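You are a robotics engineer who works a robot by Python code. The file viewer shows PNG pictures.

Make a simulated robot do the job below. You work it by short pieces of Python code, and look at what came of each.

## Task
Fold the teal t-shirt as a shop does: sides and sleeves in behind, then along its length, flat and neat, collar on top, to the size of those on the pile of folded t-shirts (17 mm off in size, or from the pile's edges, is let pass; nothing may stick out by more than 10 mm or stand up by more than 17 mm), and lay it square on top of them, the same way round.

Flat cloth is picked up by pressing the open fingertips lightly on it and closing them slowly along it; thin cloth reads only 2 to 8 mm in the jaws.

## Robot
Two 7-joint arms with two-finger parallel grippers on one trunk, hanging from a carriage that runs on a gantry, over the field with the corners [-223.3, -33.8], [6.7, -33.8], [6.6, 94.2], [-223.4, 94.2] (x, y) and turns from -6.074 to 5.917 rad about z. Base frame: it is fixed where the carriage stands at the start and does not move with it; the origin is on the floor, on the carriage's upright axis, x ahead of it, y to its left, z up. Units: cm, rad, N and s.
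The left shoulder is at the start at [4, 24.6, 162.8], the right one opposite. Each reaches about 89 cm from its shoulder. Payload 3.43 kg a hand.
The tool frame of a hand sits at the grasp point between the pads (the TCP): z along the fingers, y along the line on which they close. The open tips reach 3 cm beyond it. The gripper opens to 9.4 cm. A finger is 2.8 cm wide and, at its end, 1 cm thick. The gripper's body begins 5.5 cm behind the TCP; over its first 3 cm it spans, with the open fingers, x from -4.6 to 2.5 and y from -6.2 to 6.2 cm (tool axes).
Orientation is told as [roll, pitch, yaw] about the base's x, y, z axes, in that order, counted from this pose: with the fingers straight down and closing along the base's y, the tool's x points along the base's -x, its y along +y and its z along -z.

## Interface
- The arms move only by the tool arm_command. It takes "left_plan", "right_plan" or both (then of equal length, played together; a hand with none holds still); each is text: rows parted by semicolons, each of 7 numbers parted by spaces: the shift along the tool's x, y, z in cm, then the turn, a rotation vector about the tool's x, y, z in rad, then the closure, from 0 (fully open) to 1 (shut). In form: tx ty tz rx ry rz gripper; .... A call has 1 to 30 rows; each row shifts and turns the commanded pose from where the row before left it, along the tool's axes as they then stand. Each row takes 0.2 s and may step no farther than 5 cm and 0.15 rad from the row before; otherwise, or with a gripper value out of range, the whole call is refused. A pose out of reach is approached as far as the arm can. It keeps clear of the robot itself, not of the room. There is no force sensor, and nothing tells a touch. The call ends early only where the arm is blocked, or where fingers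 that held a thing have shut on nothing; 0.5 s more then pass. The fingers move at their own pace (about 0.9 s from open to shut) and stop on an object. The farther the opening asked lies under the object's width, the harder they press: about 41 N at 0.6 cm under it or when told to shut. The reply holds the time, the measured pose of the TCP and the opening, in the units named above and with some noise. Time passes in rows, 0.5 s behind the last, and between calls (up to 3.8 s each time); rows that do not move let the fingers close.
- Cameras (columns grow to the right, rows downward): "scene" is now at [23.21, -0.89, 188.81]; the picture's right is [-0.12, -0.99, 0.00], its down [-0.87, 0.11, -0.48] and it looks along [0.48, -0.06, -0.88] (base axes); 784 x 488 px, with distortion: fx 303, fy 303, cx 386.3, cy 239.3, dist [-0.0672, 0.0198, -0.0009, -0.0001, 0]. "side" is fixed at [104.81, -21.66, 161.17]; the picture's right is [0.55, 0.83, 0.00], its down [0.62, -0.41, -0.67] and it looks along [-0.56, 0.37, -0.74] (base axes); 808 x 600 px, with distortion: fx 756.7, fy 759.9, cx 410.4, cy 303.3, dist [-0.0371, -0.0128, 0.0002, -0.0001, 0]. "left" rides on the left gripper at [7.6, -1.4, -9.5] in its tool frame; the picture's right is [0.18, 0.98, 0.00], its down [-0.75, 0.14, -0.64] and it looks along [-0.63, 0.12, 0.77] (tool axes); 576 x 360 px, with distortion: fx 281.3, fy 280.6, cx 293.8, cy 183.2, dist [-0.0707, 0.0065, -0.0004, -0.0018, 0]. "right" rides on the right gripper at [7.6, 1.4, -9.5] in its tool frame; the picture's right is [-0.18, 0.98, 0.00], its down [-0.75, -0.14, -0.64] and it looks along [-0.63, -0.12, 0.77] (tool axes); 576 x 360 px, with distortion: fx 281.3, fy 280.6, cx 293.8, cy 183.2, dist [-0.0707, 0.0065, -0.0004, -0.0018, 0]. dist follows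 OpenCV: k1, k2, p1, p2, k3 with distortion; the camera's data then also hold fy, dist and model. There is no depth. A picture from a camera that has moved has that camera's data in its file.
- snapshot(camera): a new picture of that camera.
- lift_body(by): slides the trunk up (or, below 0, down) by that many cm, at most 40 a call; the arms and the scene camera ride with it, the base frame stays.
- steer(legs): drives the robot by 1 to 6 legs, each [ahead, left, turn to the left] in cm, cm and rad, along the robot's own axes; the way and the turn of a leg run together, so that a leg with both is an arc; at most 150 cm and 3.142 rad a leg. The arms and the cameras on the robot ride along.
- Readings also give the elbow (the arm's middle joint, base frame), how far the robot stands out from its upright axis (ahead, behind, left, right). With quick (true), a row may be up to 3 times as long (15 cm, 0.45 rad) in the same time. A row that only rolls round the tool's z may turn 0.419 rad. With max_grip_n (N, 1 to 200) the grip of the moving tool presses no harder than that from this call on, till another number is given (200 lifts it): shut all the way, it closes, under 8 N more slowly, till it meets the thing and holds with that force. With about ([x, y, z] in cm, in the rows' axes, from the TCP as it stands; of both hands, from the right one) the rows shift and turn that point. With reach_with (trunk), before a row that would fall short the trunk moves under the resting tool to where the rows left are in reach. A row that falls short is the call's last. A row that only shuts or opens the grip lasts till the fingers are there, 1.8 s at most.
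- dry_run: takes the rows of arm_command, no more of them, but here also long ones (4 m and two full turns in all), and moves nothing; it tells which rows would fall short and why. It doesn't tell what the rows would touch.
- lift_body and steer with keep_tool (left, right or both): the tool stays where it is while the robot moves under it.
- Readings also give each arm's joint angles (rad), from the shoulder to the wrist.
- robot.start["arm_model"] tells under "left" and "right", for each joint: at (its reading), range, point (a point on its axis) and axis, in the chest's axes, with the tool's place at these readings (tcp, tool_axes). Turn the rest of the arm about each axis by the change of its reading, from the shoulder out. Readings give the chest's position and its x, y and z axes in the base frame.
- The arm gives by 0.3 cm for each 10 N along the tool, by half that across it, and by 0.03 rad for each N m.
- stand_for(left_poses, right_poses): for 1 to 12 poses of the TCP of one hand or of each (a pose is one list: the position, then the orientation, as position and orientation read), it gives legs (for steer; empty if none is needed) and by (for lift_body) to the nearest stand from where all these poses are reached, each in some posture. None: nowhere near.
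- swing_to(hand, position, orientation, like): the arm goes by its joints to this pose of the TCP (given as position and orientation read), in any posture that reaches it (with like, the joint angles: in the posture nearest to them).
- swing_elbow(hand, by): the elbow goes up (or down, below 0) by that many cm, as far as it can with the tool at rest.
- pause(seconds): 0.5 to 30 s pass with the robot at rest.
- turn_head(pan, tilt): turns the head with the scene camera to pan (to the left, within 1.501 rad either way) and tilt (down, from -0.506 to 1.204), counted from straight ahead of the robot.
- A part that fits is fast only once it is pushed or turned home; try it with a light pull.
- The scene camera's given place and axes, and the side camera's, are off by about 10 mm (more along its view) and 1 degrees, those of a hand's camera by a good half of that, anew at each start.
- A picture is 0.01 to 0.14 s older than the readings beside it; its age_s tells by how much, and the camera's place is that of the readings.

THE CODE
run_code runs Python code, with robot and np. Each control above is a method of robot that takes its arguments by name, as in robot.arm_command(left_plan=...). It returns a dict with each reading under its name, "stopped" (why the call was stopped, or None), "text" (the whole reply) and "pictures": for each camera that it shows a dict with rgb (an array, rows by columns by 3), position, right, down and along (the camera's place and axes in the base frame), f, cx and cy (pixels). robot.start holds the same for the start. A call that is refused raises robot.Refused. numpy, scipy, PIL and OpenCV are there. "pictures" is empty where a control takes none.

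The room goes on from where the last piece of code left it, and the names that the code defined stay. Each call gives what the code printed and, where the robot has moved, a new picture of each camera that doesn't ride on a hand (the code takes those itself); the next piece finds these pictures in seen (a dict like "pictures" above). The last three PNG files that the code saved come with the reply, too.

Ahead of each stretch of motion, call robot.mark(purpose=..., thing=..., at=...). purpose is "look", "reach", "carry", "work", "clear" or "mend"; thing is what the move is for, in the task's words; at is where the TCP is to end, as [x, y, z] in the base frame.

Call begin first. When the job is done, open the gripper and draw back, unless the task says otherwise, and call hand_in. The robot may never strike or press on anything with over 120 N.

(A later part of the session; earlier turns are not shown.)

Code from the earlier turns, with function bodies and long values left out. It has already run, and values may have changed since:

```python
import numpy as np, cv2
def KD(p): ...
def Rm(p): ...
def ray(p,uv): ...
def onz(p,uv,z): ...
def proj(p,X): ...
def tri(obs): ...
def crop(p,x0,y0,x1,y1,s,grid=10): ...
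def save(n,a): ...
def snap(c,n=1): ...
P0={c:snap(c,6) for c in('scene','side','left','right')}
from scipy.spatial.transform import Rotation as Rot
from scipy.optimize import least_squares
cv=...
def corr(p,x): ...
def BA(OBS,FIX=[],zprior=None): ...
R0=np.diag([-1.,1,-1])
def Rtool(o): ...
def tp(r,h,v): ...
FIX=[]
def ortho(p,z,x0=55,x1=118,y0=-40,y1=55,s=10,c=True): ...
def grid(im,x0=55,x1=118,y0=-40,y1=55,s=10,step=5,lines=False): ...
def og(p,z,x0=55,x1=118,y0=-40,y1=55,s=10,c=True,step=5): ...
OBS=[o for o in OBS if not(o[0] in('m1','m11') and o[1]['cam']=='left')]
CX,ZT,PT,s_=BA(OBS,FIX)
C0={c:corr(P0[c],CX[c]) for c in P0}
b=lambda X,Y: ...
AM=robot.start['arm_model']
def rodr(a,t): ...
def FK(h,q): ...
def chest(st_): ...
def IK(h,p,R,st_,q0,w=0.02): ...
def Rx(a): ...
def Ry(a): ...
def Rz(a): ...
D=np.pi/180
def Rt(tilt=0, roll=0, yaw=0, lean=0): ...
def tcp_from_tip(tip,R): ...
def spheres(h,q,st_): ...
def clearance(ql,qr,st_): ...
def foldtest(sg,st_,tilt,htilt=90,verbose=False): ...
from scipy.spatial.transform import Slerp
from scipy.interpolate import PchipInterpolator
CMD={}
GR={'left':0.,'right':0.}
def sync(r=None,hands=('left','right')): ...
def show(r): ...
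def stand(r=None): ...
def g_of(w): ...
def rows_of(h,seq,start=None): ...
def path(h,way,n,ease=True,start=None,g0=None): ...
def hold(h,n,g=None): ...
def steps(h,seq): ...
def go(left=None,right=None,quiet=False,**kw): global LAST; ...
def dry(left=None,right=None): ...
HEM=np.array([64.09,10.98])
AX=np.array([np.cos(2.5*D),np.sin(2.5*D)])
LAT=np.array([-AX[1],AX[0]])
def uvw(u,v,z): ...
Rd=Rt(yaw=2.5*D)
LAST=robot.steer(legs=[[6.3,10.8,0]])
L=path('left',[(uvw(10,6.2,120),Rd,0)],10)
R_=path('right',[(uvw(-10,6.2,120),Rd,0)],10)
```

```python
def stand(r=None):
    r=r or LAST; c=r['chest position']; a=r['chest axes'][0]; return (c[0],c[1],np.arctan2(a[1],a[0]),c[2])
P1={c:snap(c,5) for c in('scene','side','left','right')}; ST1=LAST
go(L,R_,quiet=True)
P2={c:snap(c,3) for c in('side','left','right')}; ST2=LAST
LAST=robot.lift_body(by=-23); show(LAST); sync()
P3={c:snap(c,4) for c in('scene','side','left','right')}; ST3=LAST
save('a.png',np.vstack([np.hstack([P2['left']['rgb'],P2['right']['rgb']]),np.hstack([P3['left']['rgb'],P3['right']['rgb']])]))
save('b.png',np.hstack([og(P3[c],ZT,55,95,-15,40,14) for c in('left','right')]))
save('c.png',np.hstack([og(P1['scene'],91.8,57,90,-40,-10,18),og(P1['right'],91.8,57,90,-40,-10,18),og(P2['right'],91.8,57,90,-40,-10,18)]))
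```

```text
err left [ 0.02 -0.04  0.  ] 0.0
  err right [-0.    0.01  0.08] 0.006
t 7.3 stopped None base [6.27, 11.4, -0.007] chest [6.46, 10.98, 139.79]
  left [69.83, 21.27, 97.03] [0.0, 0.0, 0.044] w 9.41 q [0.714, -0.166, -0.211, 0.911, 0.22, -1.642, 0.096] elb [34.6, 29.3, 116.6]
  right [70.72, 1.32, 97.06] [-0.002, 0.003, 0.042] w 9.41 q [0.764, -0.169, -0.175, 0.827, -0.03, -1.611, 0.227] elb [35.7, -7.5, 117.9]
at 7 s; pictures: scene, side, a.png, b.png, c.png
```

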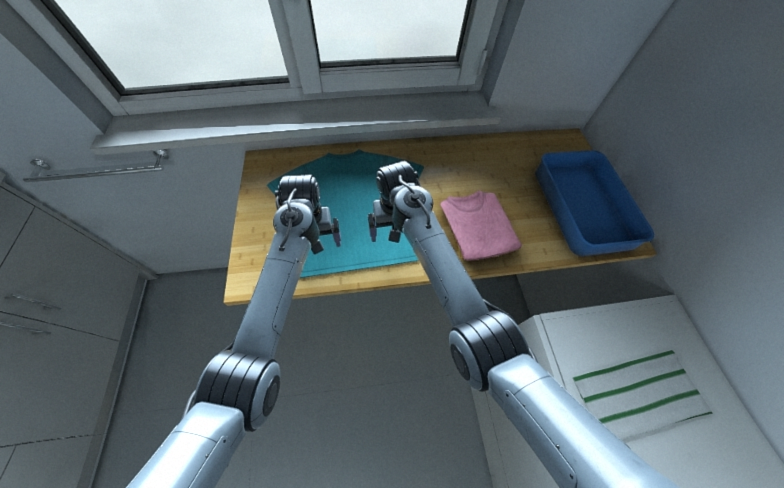

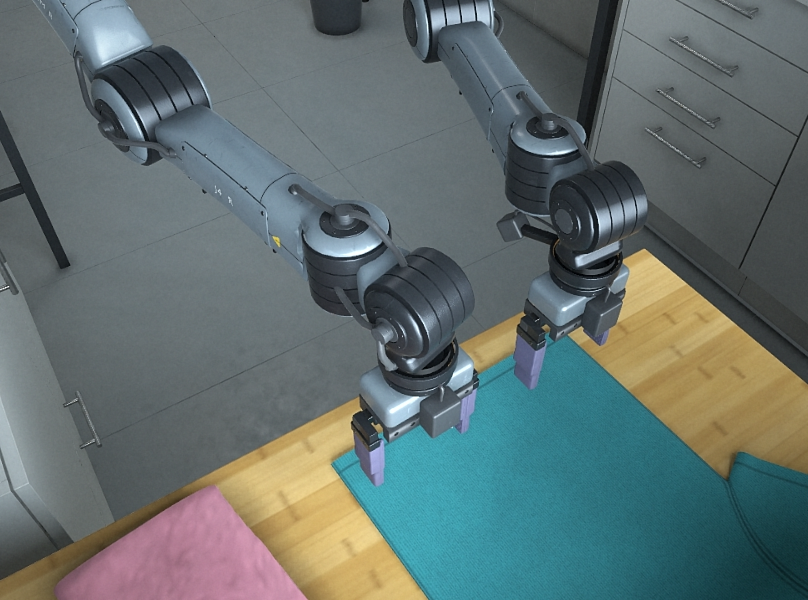

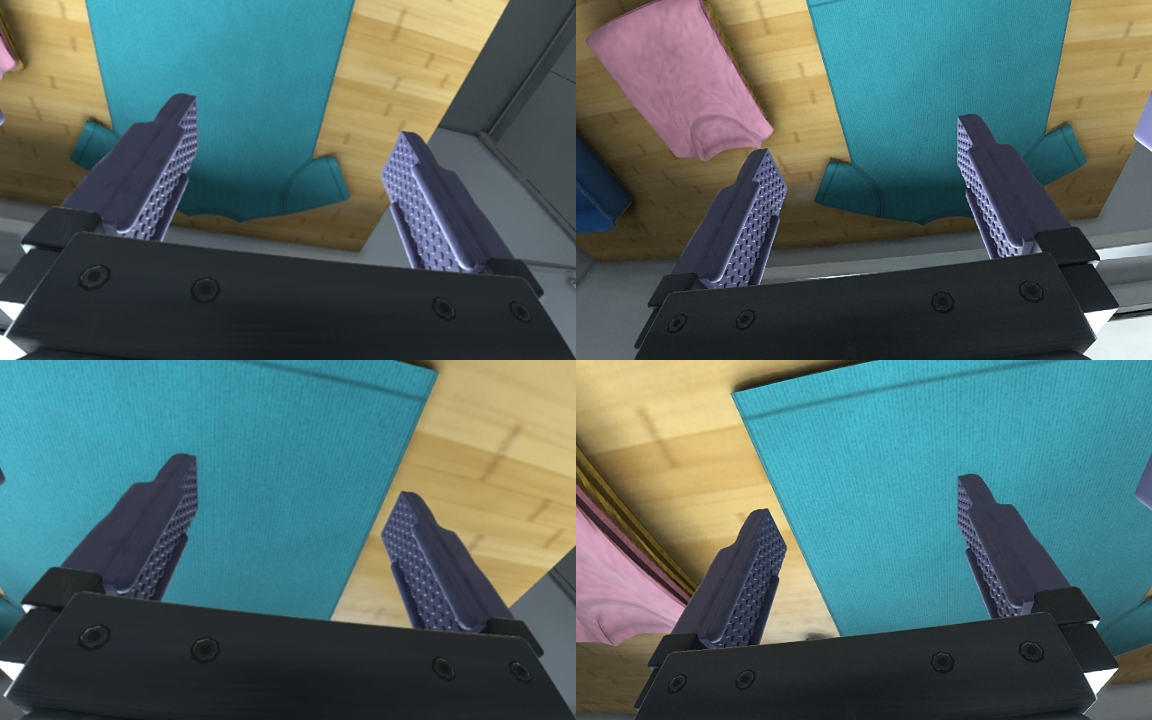

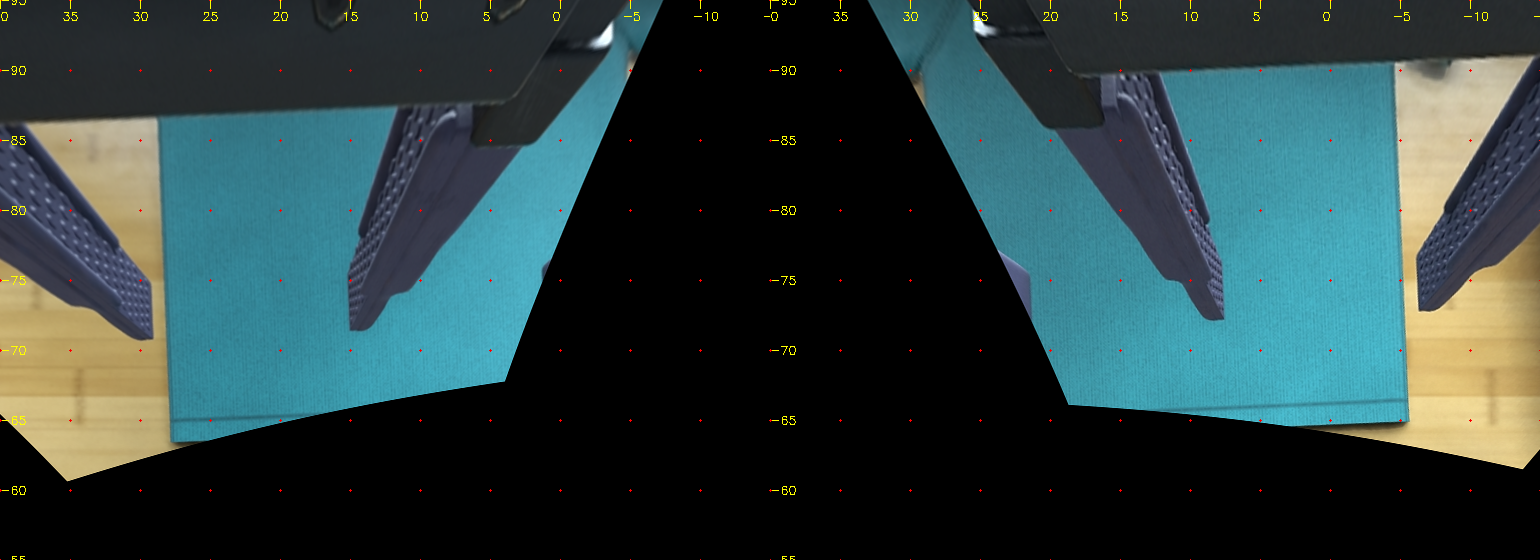

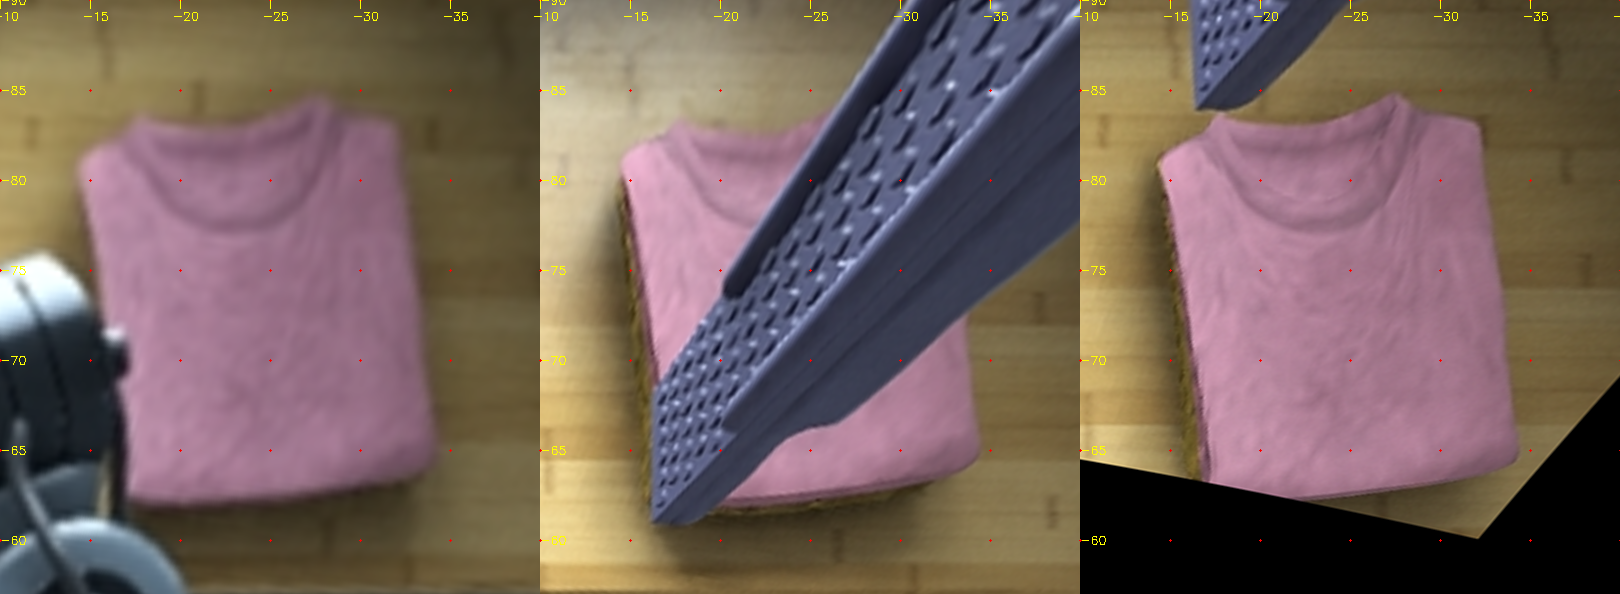

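```python
def patch(p,X,r,s=20): return cv2.cvtColor(ortho(p,X[2],X[0]-r,X[0]+r+1e-6,X[1]-r,X[1]+r+1e-6,s),cv2.COLOR_RGB2GRAY).astype('f4')
def hp(a): return cv2.GaussianBlur(a,(0,0),2)-cv2.GaussianBlur(a,(0,0),14)
NEW=[]
for n in PT:
    if n[0]!='m' or n=='mc': continue
    T=hp(patch(P0['side'],PT[n],2.6))[16:-16,16:-16]
    for nm,PP in(('1',P1),('2',P2),('3',P3)):
        for c in PP:
            if c=='side': continue
            p=PP[c]; uv=proj(corr(p,CX[c]),PT[n])[0]
            if not(8<uv[0]<p['rgb'].shape[1]-8 and 8<uv[1]<p['rgb'].shape[0]-8): continue
            I=hp(patch(p,PT[n],2.6)); m=cv2.matchTemplate(I,T,cv2.TM_CCOEFF_NORMED); j,i=cv2.minMaxLoc(m)[3]
            if m.max()>.75:
                X=PT[n]+np.array([-(i-16)/20,-(j-16)/20,0]); NEW.append((n,p,proj(corr(p,CX[c]),X)[0])); print(n,nm,c,round(float(m.max()),2),(X-PT[n])[:2].round(2),end=' | ')
NEW+=[('hemL',P3['left'],np.array([438.,10.5])),('hemR',P3['right'],np.array([155.5,34]))]
CX,ZT,PT,s_=BA(OBS+NEW,FIX)
for c in CX: print(c,CX[c].round(3))
for n in PT: 
    if n[0]!='m' or n=='mc': print(n,PT[n].round(2))
save('a.png',np.hstack([crop(P3['left'],380,0,480,70,8),crop(P3['right'],120,0,220,70,8)]))
save('b.png',crop(P3['right'],0,70,160,300,4))
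```

```text
m1 1 scene 0.89 [0.1 0.2] | m1 1 left 0.94 [0.15 0.05] | m10 1 scene 0.93 [0.  0.1] | m10 1 left 0.85 [0.25 0.  ] | m10 1 right 0.85 [0.3  0.05] | m10 3 scene 0.88 [0.05 0.05] | m11 1 scene 0.95 [0.   0.05] | m11 1 left 0.86 [0.05 0.  ] | m11 1 right 0.96 [0.1  0.05] | m11 3 scene 0.91 [0.1 0.1] | m12 1 right 0.99 [0.05 0.05] | m13 1 right 0.88 [0.05 0.1 ] | m14 1 right 0.99 [0.05 0.05] | m14 3 right 0.99 [0.05 0.1 ] | m15 1 right 0.98 [0.05 0.05] | m15 2 right 0.99 [0.1  0.05] | m2 1 scene 0.98 [0.1 0.1] | m2 1 left 0.99 [0.15 0.  ] | m3 1 scene 0.95 [0.1  0.05] | m3 1 left 0.99 [0.1 0. ] | m3 1 right 0.99 [0.15 0.05] | m3 2 left 0.99 [ 0.2  -0.05] | m3 3 left 0.99 [0.1  0.05] | m4 1 scene 0.94 [0.1  0.05] | m4 1 left 0.98 [0.1 0. ] | m4 2 left 0.99 [ 0.2  -0.05] | m4 3 scene 0.96 [0.15 0.05] | m4 3 left 0.78 [ 0.15 -0.1 ] | m5 1 scene 0.96 [0.1 0.1] | m5 1 left 0.98 [ 0.1  -0.05] | m5 2 left 0.99 [ 0.2 -0.1] | m5 3 scene 0.98 [0.1  0.05] | m6 1 scene 0.95 [0.05 0.05] | m6 1 left 0.98 [0.1 0. ] | m6 1 right 0.99 [0.15 0.05] | m6 2 left 0.99 [ 0.15 -0.05] | m6 2 right 0.99 [0.2  0.05] | m6 3 scene 0.85 [0.1  0.05] | m7 1 scene 0.96 [0.1  0.05] | m7 1 left 0.92 [ 0.15 -0.1 ] | m7 1 right 0.98 [0.15 0.1 ] | m7 2 left 0.99 [ 0.15 -0.05] | m7 2 right 0.99 [0.2  0.05] | m7 3 scene 0.97 [0.1 0. ] | m8 1 scene 0.95 [0.1  0.05] | m8 1 left 0.86 [ 0.15 -0.05] | m8 1 right 0.98 [0.15 0.1 ] | m8 3 scene 0.96 [0.1 0. ] | m9 1 scene 0.96 [0.  0.1] | m9 1 left 0.83 [ 0.05 -0.05] | m9 1 right 0.96 [0.1 0.1] | m9 2 left 0.99 [ 0.15 -0.05] | m9 2 right 0.99 [0.15 0.05] | rms 0.2553437887212725 zt 88.36863737518753 +- 0.057414629801284194
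scene [ 0.462 -0.072  1.326  0.006  0.019 -0.01 ]
side [ 0.041 -0.071  0.812 -0.004 -0.006 -0.013]
left [-3.240e-01  4.300e-02  1.205e+00  1.000e-03 -0.000e+00  5.000e-03]
right [ 0.075 -0.555 -0.002 -0.     0.006  0.004]
hemL [63.36 27.6  88.73]
hemR [64.87 -5.57 88.54]
mc [58.68 47.07 88.36]
pitL [89.6  28.79 88.86]
pitR [91.07 -4.6  88.74]
slL [87.9  32.28 89.09]
suL [96.46 38.3  88.78]
at 7 s; pictures: a.png, b.png
```

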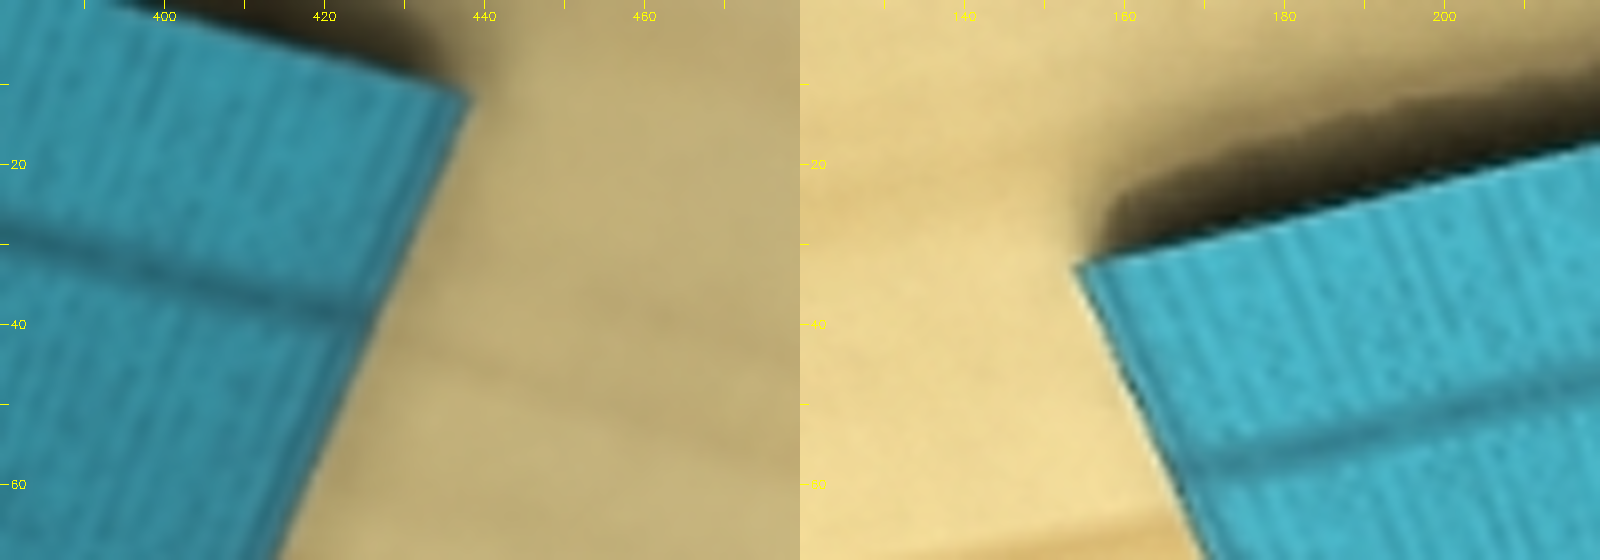

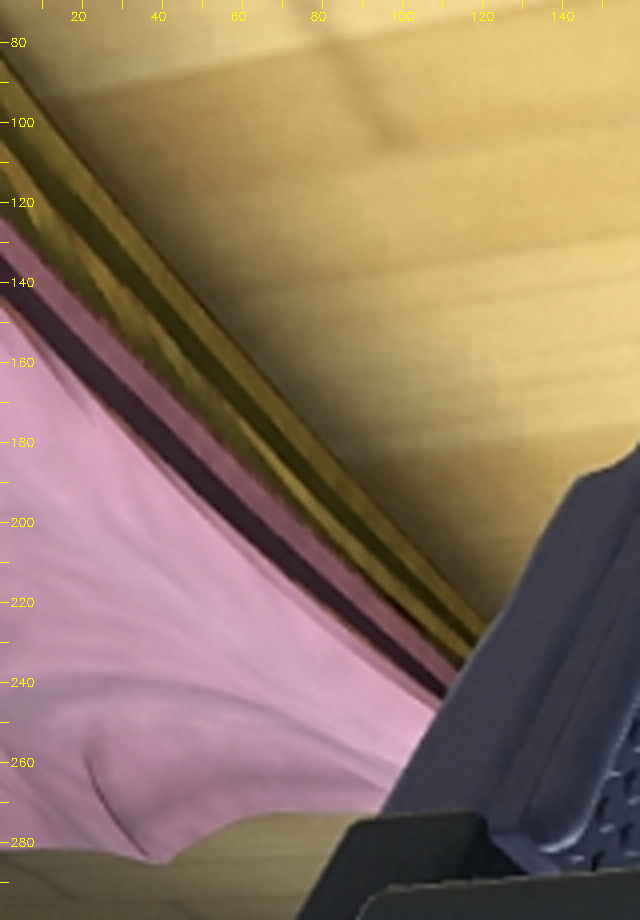

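```python
robot.mark(purpose='reach',thing='teal t-shirt',at=list(uvw(10,6.2,91.35)))
L=path('left',[(uvw(10,6.2,91.35),Rd,0)],6); R_=path('right',[(uvw(-10,6.2,91.35),Rd,0)],6)
r=go(L,R_)
Q={c:snap(c,2) for c in('left','right')}
save('a.png',cv2.resize(np.hstack([Q['left']['rgb'],Q['right']['rgb']]),None,fx=1.5,fy=1.5))
```

```text
t 8.9 stopped None base [6.26, 11.4, -0.007] chest [6.51, 10.98, 139.83]
  left [70.03, 21.2, 91.72] [-0.002, -0.002, 0.044] w 9.41 q [0.744, -0.185, -0.168, 0.709, 0.19, -1.466, 0.105] elb [35.2, 28.8, 117.5]
  right [70.86, 1.26, 91.74] [0.002, -0.005, 0.042] w 9.41 q [0.799, -0.175, -0.169, 0.616, -0.024, -1.426, 0.223] elb [36.4, -7.3, 118.9]
  err left [ 0.18 -0.04  0.37] 0.003
  err right [0.14 0.   0.39] 0.006
at 9 s; pictures: scene, side, a.png
```

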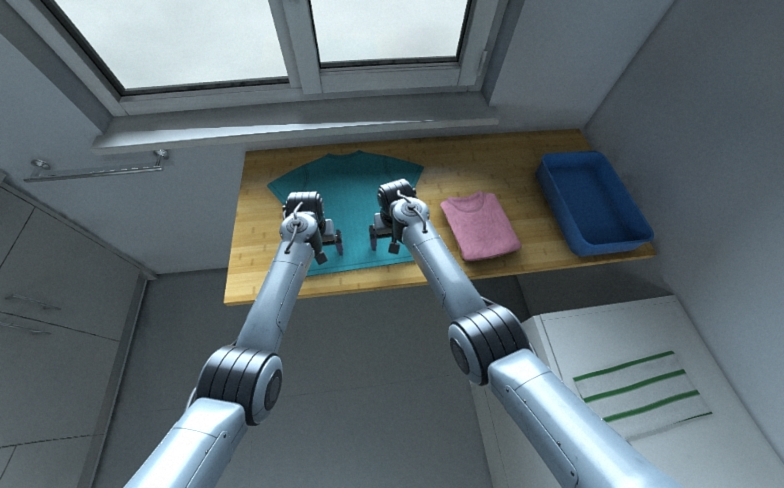

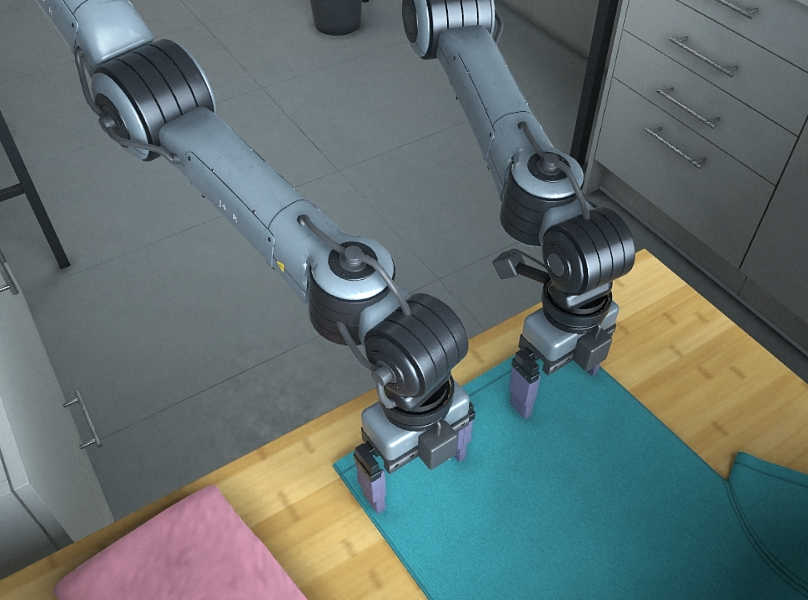

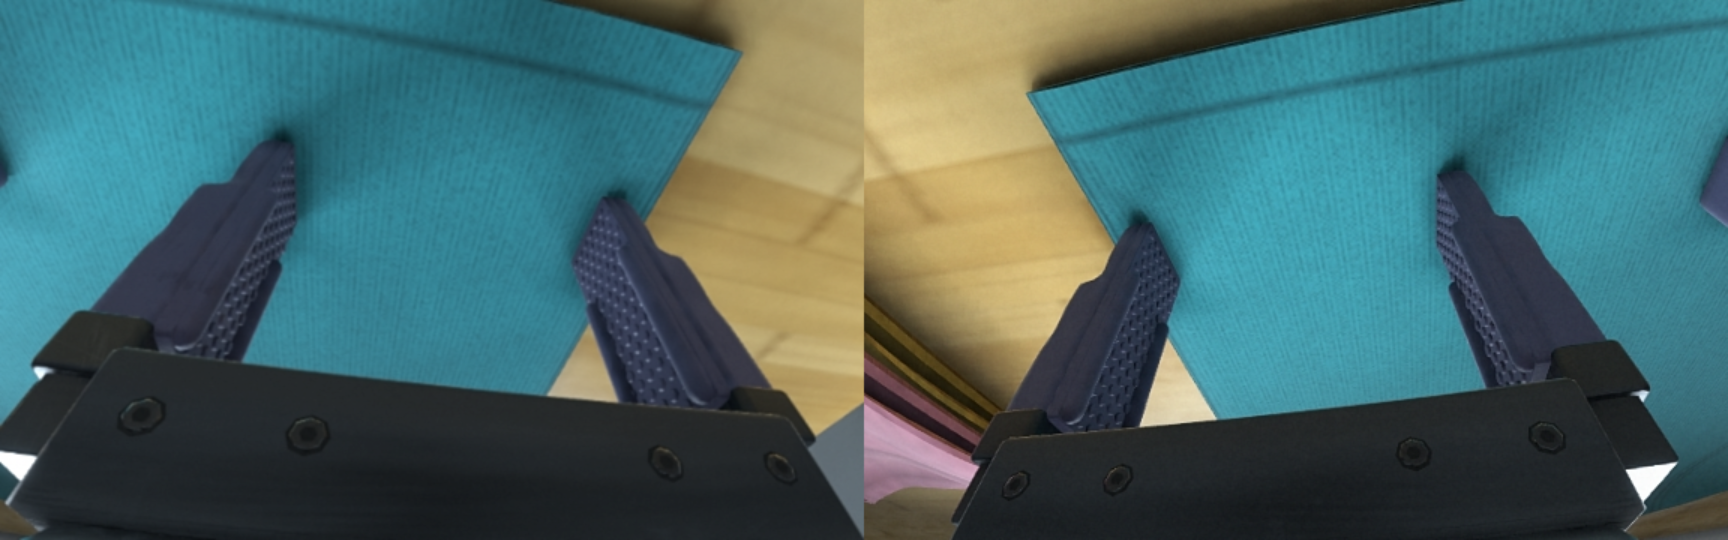

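```python
DR=8.7
robot.mark(purpose='work',thing='teal t-shirt',at=list(uvw(10,6.2-DR,91.5)))
L=path('left',[(uvw(10,5.9,91.5),Rd,0,.1),(uvw(10,6.2-DR,91.5),Rd,0,1)],12); R_=path('right',[(uvw(-10,5.9,91.5),Rd,0,.1),(uvw(-10,6.2-DR,91.5),Rd,0,1)],12)
r=go(L,R_)
Q={c:snap(c,2) for c in('left','right','scene','side')}
save('a.png',cv2.resize(np.hstack([Q['left']['rgb'],Q['right']['rgb']]),None,fx=1.5,fy=1.5))
save('b.png',og(Q['scene'],88.65,50,113,-40,50,14))
```

```text
t 11.7 stopped None base [6.27, 11.4, -0.007] chest [6.55, 10.98, 139.79]
  left [61.46, 20.82, 91.75] [-0.002, -0.005, 0.044] w 9.41 q [0.408, -0.112, -0.316, 1.248, 0.269, -1.669, 0.113] elb [26.6, 30.8, 110.2]
  right [62.26, 0.86, 91.76] [0.003, -0.011, 0.042] w 9.41 q [0.426, -0.117, -0.246, 1.222, -0.021, -1.653, 0.246] elb [27.0, -9.0, 110.5]
  err left [ 0.3  -0.04  0.25] 0.005
  err right [ 0.23 -0.02  0.26] 0.012
at 12 s; pictures: scene, side, a.png, b.png
```

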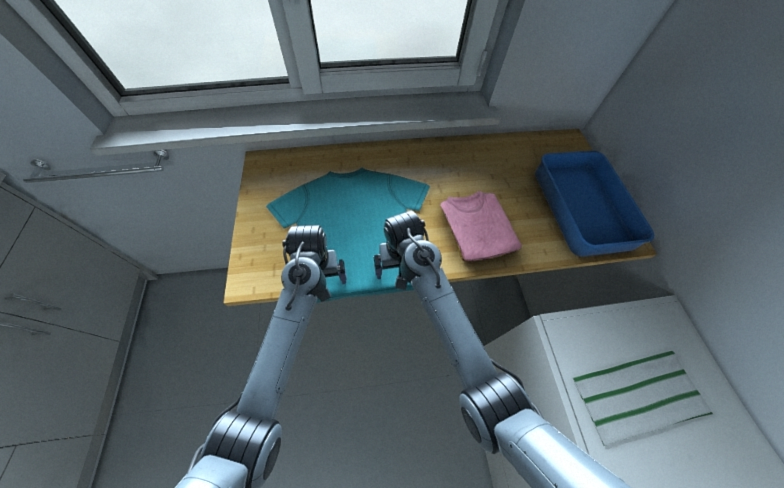

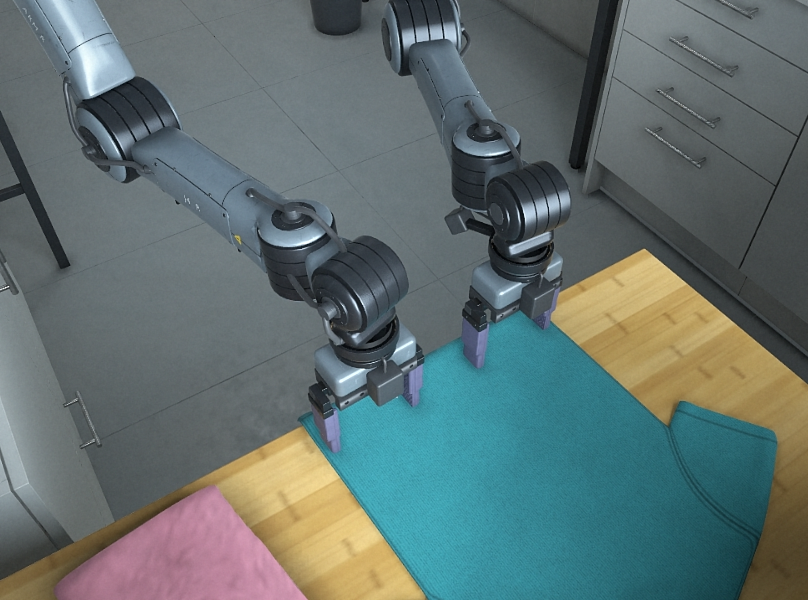

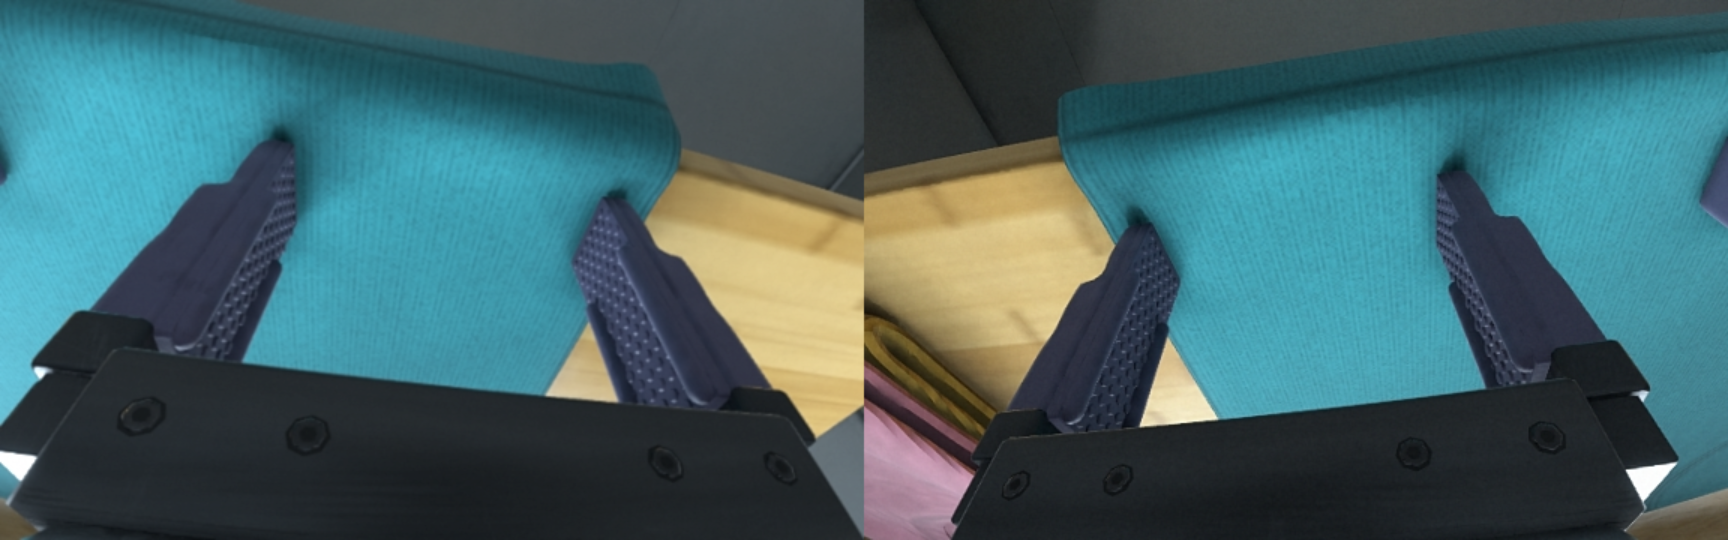

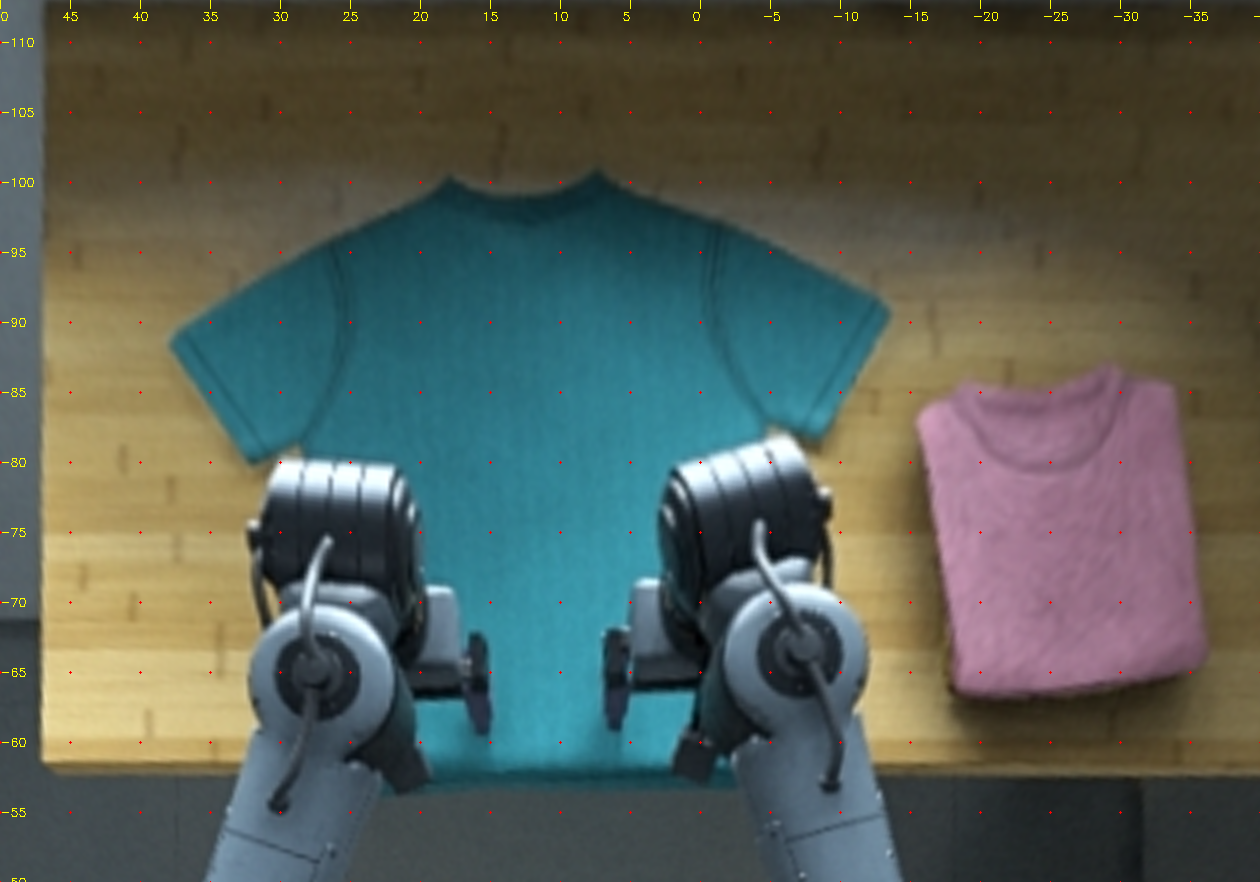

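```python
def cc(p): return corr(p,CX[p['cam']])
print('hemR',tri([(cc(Q['side']),(298,418)),(cc(Q['right']),(134,61))]))
for z in(88,87.5,87,86.5,86,85.5,85): print(z,onz(cc(Q['left']),[(431,43.5),(300,29),(170,3)],z).round(2).tolist(),onz(cc(Q['right']),[(134,61),(400,22),(560,10)],z).round(2).tolist())
# table thickness
d=ray(cc(P0['left']),[cv['left'](1532,270),cv['left'](1546,303)]); o=cc(P0['left'])['position']; print([o+k*(58.68-o[0])/k[0] for k in d])
save('a.png',crop(Q['side'],270,290,600,470,5))
save('b.png',np.hstack([crop(Q['left'],340,10,520,150,5),crop(Q['right'],60,30,240,170,5)]))
save('c.png',og(Q['side'],88.65,52,102,-10,45,18))
```

```text
hemR (array([56.87625586, -5.61507092, 87.25058207]), [array([0.2, 0.1]), array([-0.6, -0.2])])
88 [[56.1, 25.31, 88.0], [56.88, 19.86, 88.0], [57.02, 14.76, 88.0]] [[56.74, -5.16, 88.0], [56.88, 6.39, 88.0], [57.05, 13.35, 88.0]]
87.5 [[56.16, 25.56, 87.5], [56.97, 19.9, 87.5], [57.11, 14.59, 87.5]] [[56.84, -5.45, 87.5], [56.99, 6.56, 87.5], [57.17, 13.78, 87.5]]
87 [[56.22, 25.81, 87.0], [57.06, 19.93, 87.0], [57.21, 14.42, 87.0]] [[56.94, -5.74, 87.0], [57.1, 6.72, 87.0], [57.28, 14.22, 87.0]]
86.5 [[56.27, 26.06, 86.5], [57.15, 19.96, 86.5], [57.31, 14.24, 86.5]] [[57.05, -6.02, 86.5], [57.21, 6.89, 86.5], [57.4, 14.65, 86.5]]
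86 [[56.33, 26.32, 86.0], [57.24, 19.99, 86.0], [57.4, 14.07, 86.0]] [[57.15, -6.31, 86.0], [57.32, 7.05, 86.0], [57.52, 15.09, 86.0]]
85.5 [[56.39, 26.57, 85.5], [57.33, 20.02, 85.5], [57.5, 13.9, 85.5]] [[57.26, -6.6, 85.5], [57.43, 7.22, 85.5], [57.64, 15.53, 85.5]]
85 [[56.45, 26.82, 85.0], [57.42, 20.05, 85.0], [57.6, 13.72, 85.0]] [[57.36, -6.89, 85.0], [57.54, 7.38, 85.0], [57.75, 15.96, 85.0]]
[array([58.68      , 47.20200653, 85.87517833]), array([58.68      , 47.15439469, 88.17525493])]
at 12 s; pictures: a.png, b.png, c.png
```

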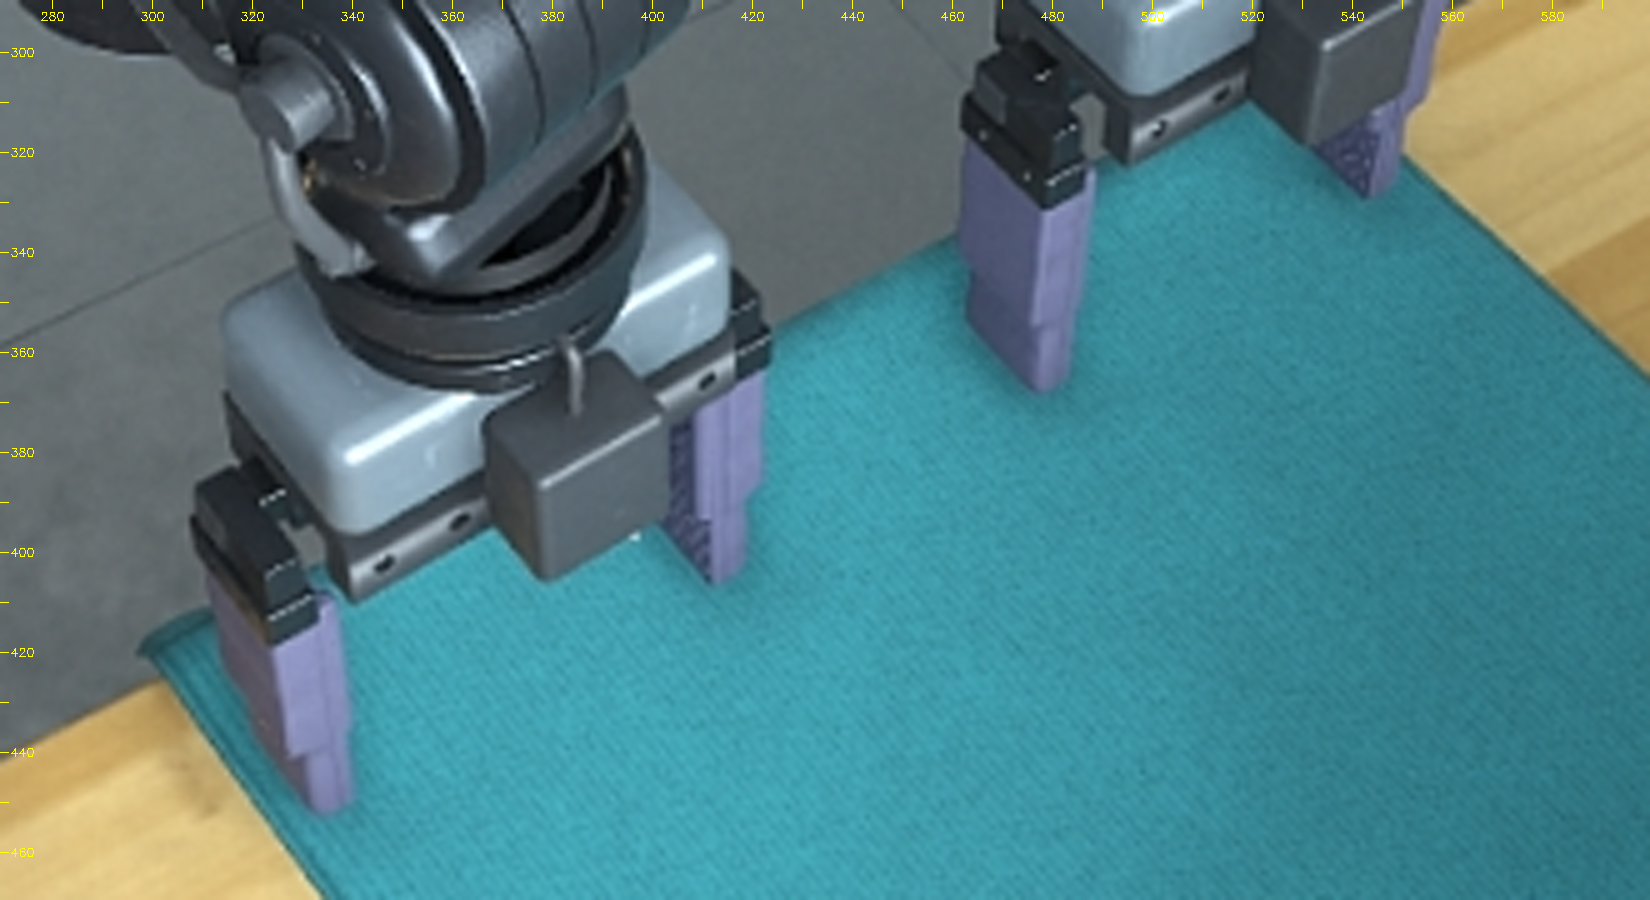

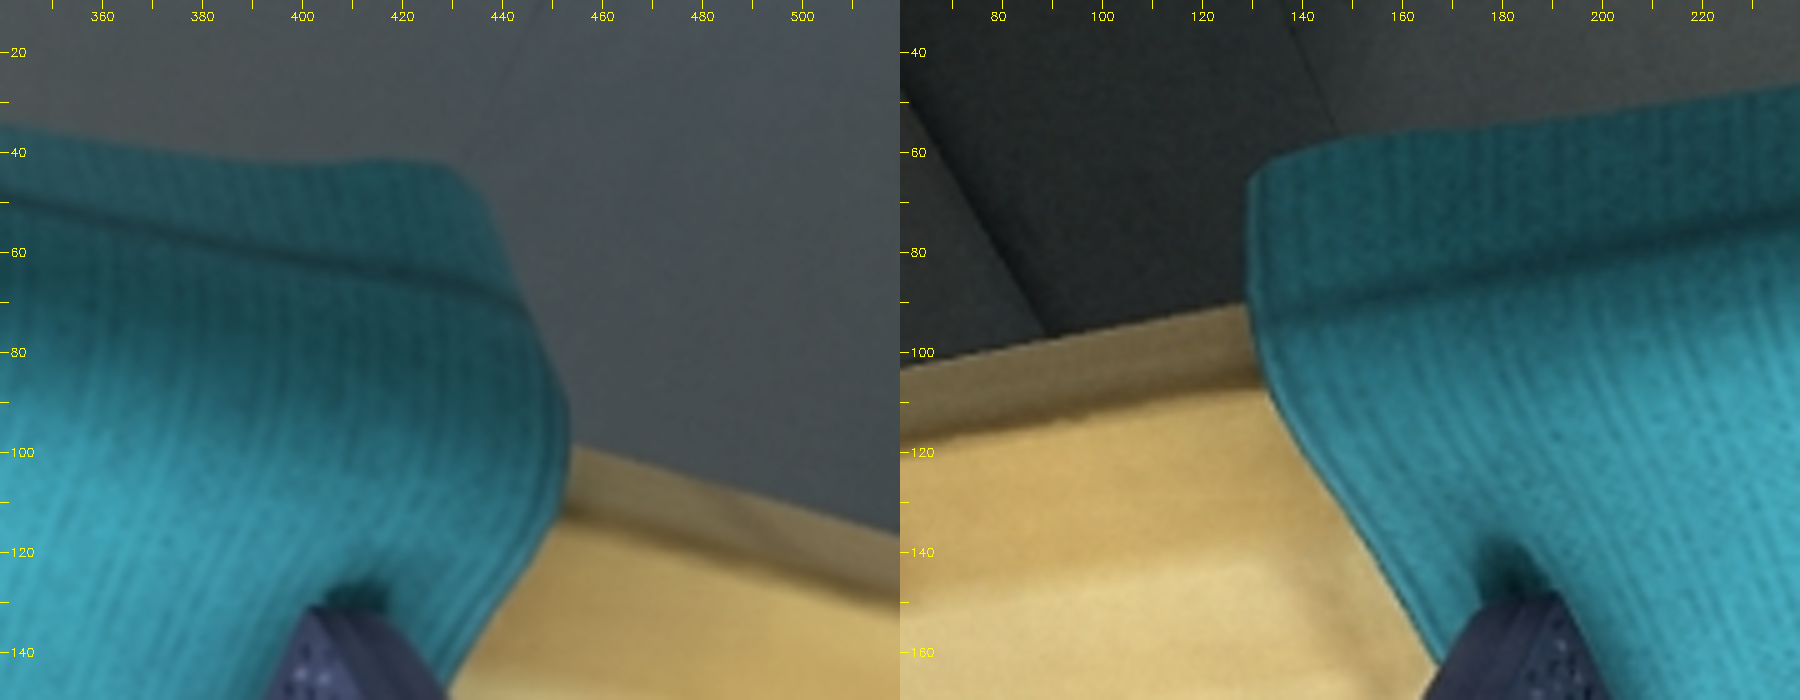

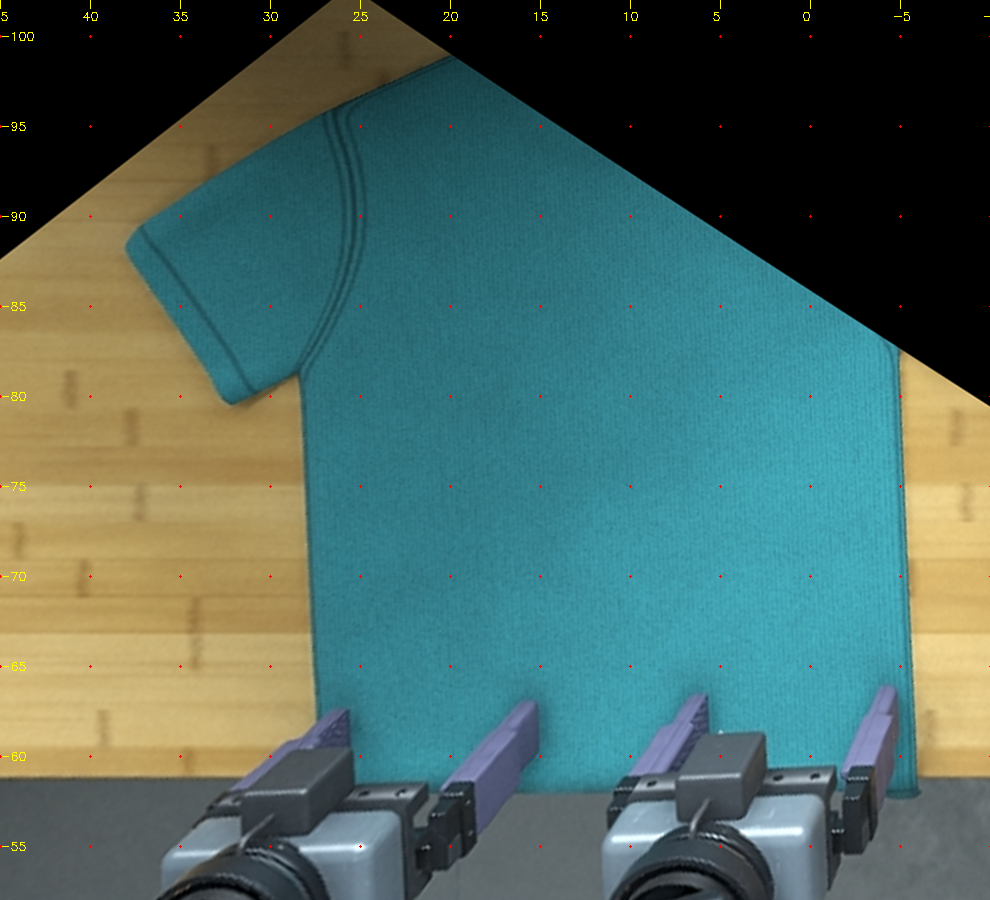

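```python
ANG=2.45*D; HEM=np.array([55.85,10.62]); AX=np.array([np.cos(ANG),np.sin(ANG)]); LAT=np.array([-AX[1],AX[0]])
def uv_of(X): X=np.array(X,float)[...,:2]-HEM; return np.stack([X@LAT,X@AX],-1)
def corner_pose(u,v,z,R): # TCP pose that puts the lowest fingertip corners at (u,v,z)
    return uvw(u,v,z)-3*R[:,2]-1.4*R[:,0]
UF=9.0
def foldtest(sg,st_,tilt,lean=0,verbose=False):
    far,near=('left','right') if sg>0 else('right','left')
    q={far:np.array([1.2,0,0,.6,0,-1,0.]),near:np.array([.3,0,0,1.3,0,0,0.])}
    worst=0;cl=99;em=9
    for a in np.linspace(0,np.pi,7):
        R1=Rt(tilt*D,yaw=ANG,lean=sg*lean*D*a/np.pi); p1=corner_pose(sg*(UF+12.3*np.cos(a)),32.5,88.6+10.5*np.sin(a)+a/2.2,R1)
        R2=Rt(90*D,roll=sg*(a-np.pi/2),yaw=ANG); p2=tcp_from_tip(uvw(sg*(UF+6.3*np.cos(a)),2.2,88.7+5.5*np.sin(a)+a/3),R2)
        q[far],e1,pt1=IK(far,p1,R1,st_,q[far]); q[near],e2,pt2=IK(near,p2,R2,st_,q[near])
        c=clearance(q['left'],q['right'],st_); worst=max(worst,e1,e2); cl=min(cl,c); em=min(em,q[far][3])
        if verbose: print(round(a,1),q[far].round(2),round(e1,2),q[near].round(2),round(e2,2),round(c,1),pt2[3].round())
    return float(round(worst,2)),float(round(cl,1)),float(round(em,2))
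for z in(120,124,128):
  for tilt in(30,35,40):
    print(z,tilt,'L',[(y,hd,foldtest(1,(6.4,y,hd*D,z),tilt)) for y,hd in((11,0),(13,-8),(16,-15))],'R',[(y,hd,foldtest(-1,(6.4,y,hd*D,z),tilt)) for y,hd in((11,0),(6,15),(4,20))])
```

```text
120 30 L [(11, 0, (3.54, 7.8, 0.18)), (13, -8, (1.19, 4.7, 0.18)), (16, -15, (0.0, 4.0, 0.37))] R [(11, 0, (3.72, 10.1, 0.18)), (6, 15, (0.0, 3.2, 0.28)), (4, 20, (0.0, 2.5, 0.55))]
120 35 L [(11, 0, (2.34, 5.8, 0.18)), (13, -8, (0.0, 3.6, 0.2)), (16, -15, (0.0, 3.4, 0.59))] R [(11, 0, (2.48, 6.7, 0.18)), (6, 15, (0.0, 2.1, 0.56)), (4, 20, (0.0, 2.0, 0.71))]
120 40 L [(11, 0, (1.22, 4.4, 0.18)), (13, -8, (0.0, 2.9, 0.52)), (16, -15, (0.0, 3.0, 0.72))] R [(11, 0, (1.32, 4.7, 0.18)), (6, 15, (0.0, 1.5, 0.71)), (4, 20, (0.0, 1.4, 0.82))]
124 30 L [(11, 0, (4.16, 10.2, 0.18)), (13, -8, (1.81, 7.0, 0.18)), (16, -15, (0.25, 5.9, 0.18))] R [(11, 0, (4.34, 13.3, 0.18)), (6, 15, (0.5, 5.4, 0.18)), (4, 20, (0.0, 4.7, 0.43))]
124 35 L [(11, 0, (3.01, 8.0, 0.18)), (13, -8, (0.67, 5.7, 0.18)), (16, -15, (0.0, 4.9, 0.47))] R [(11, 0, (3.16, 9.2, 0.18)), (6, 15, (0.0, 4.5, 0.44)), (4, 20, (0.0, 3.8, 0.62))]
124 40 L [(11, 0, (1.96, 6.5, 0.18)), (13, -8, (0.0, 4.7, 0.36)), (16, -15, (0.0, 4.4, 0.62))] R [(11, 0, (2.06, 6.9, 0.18)), (6, 15, (0.0, 3.6, 0.61)), (4, 20, (0.0, 3.1, 0.74))]
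128 30 L [(11, 0, (4.98, 13.0, 0.18)), (13, -8, (2.63, 9.3, 0.18)), (16, -15, (1.08, 8.2, 0.18))] R [(11, 0, (5.16, 13.6, 0.18)), (6, 15, (1.33, 7.9, 0.18)), (4, 20, (0.25, 6.4, 0.18))]
128 35 L [(11, 0, (3.89, 10.5, 0.18)), (13, -8, (1.55, 8.0, 0.18)), (16, -15, (0.02, 6.6, 0.18))] R [(11, 0, (4.04, 12.2, 0.18)), (6, 15, (0.49, 6.7, 0.18)), (4, 20, (0.18, 6.2, 0.47))]
128 40 L [(11, 0, (2.91, 8.6, 0.18)), (13, -8, (0.58, 6.8, 0.18)), (16, -15, (0.0, 6.0, 0.46))] R [(11, 0, (3.02, 9.4, 0.18)), (6, 15, (0.49, 5.8, 0.44)), (4, 20, (0.18, 5.2, 0.61))]
at 12 s; pictures: none, as the robot has not moved
```

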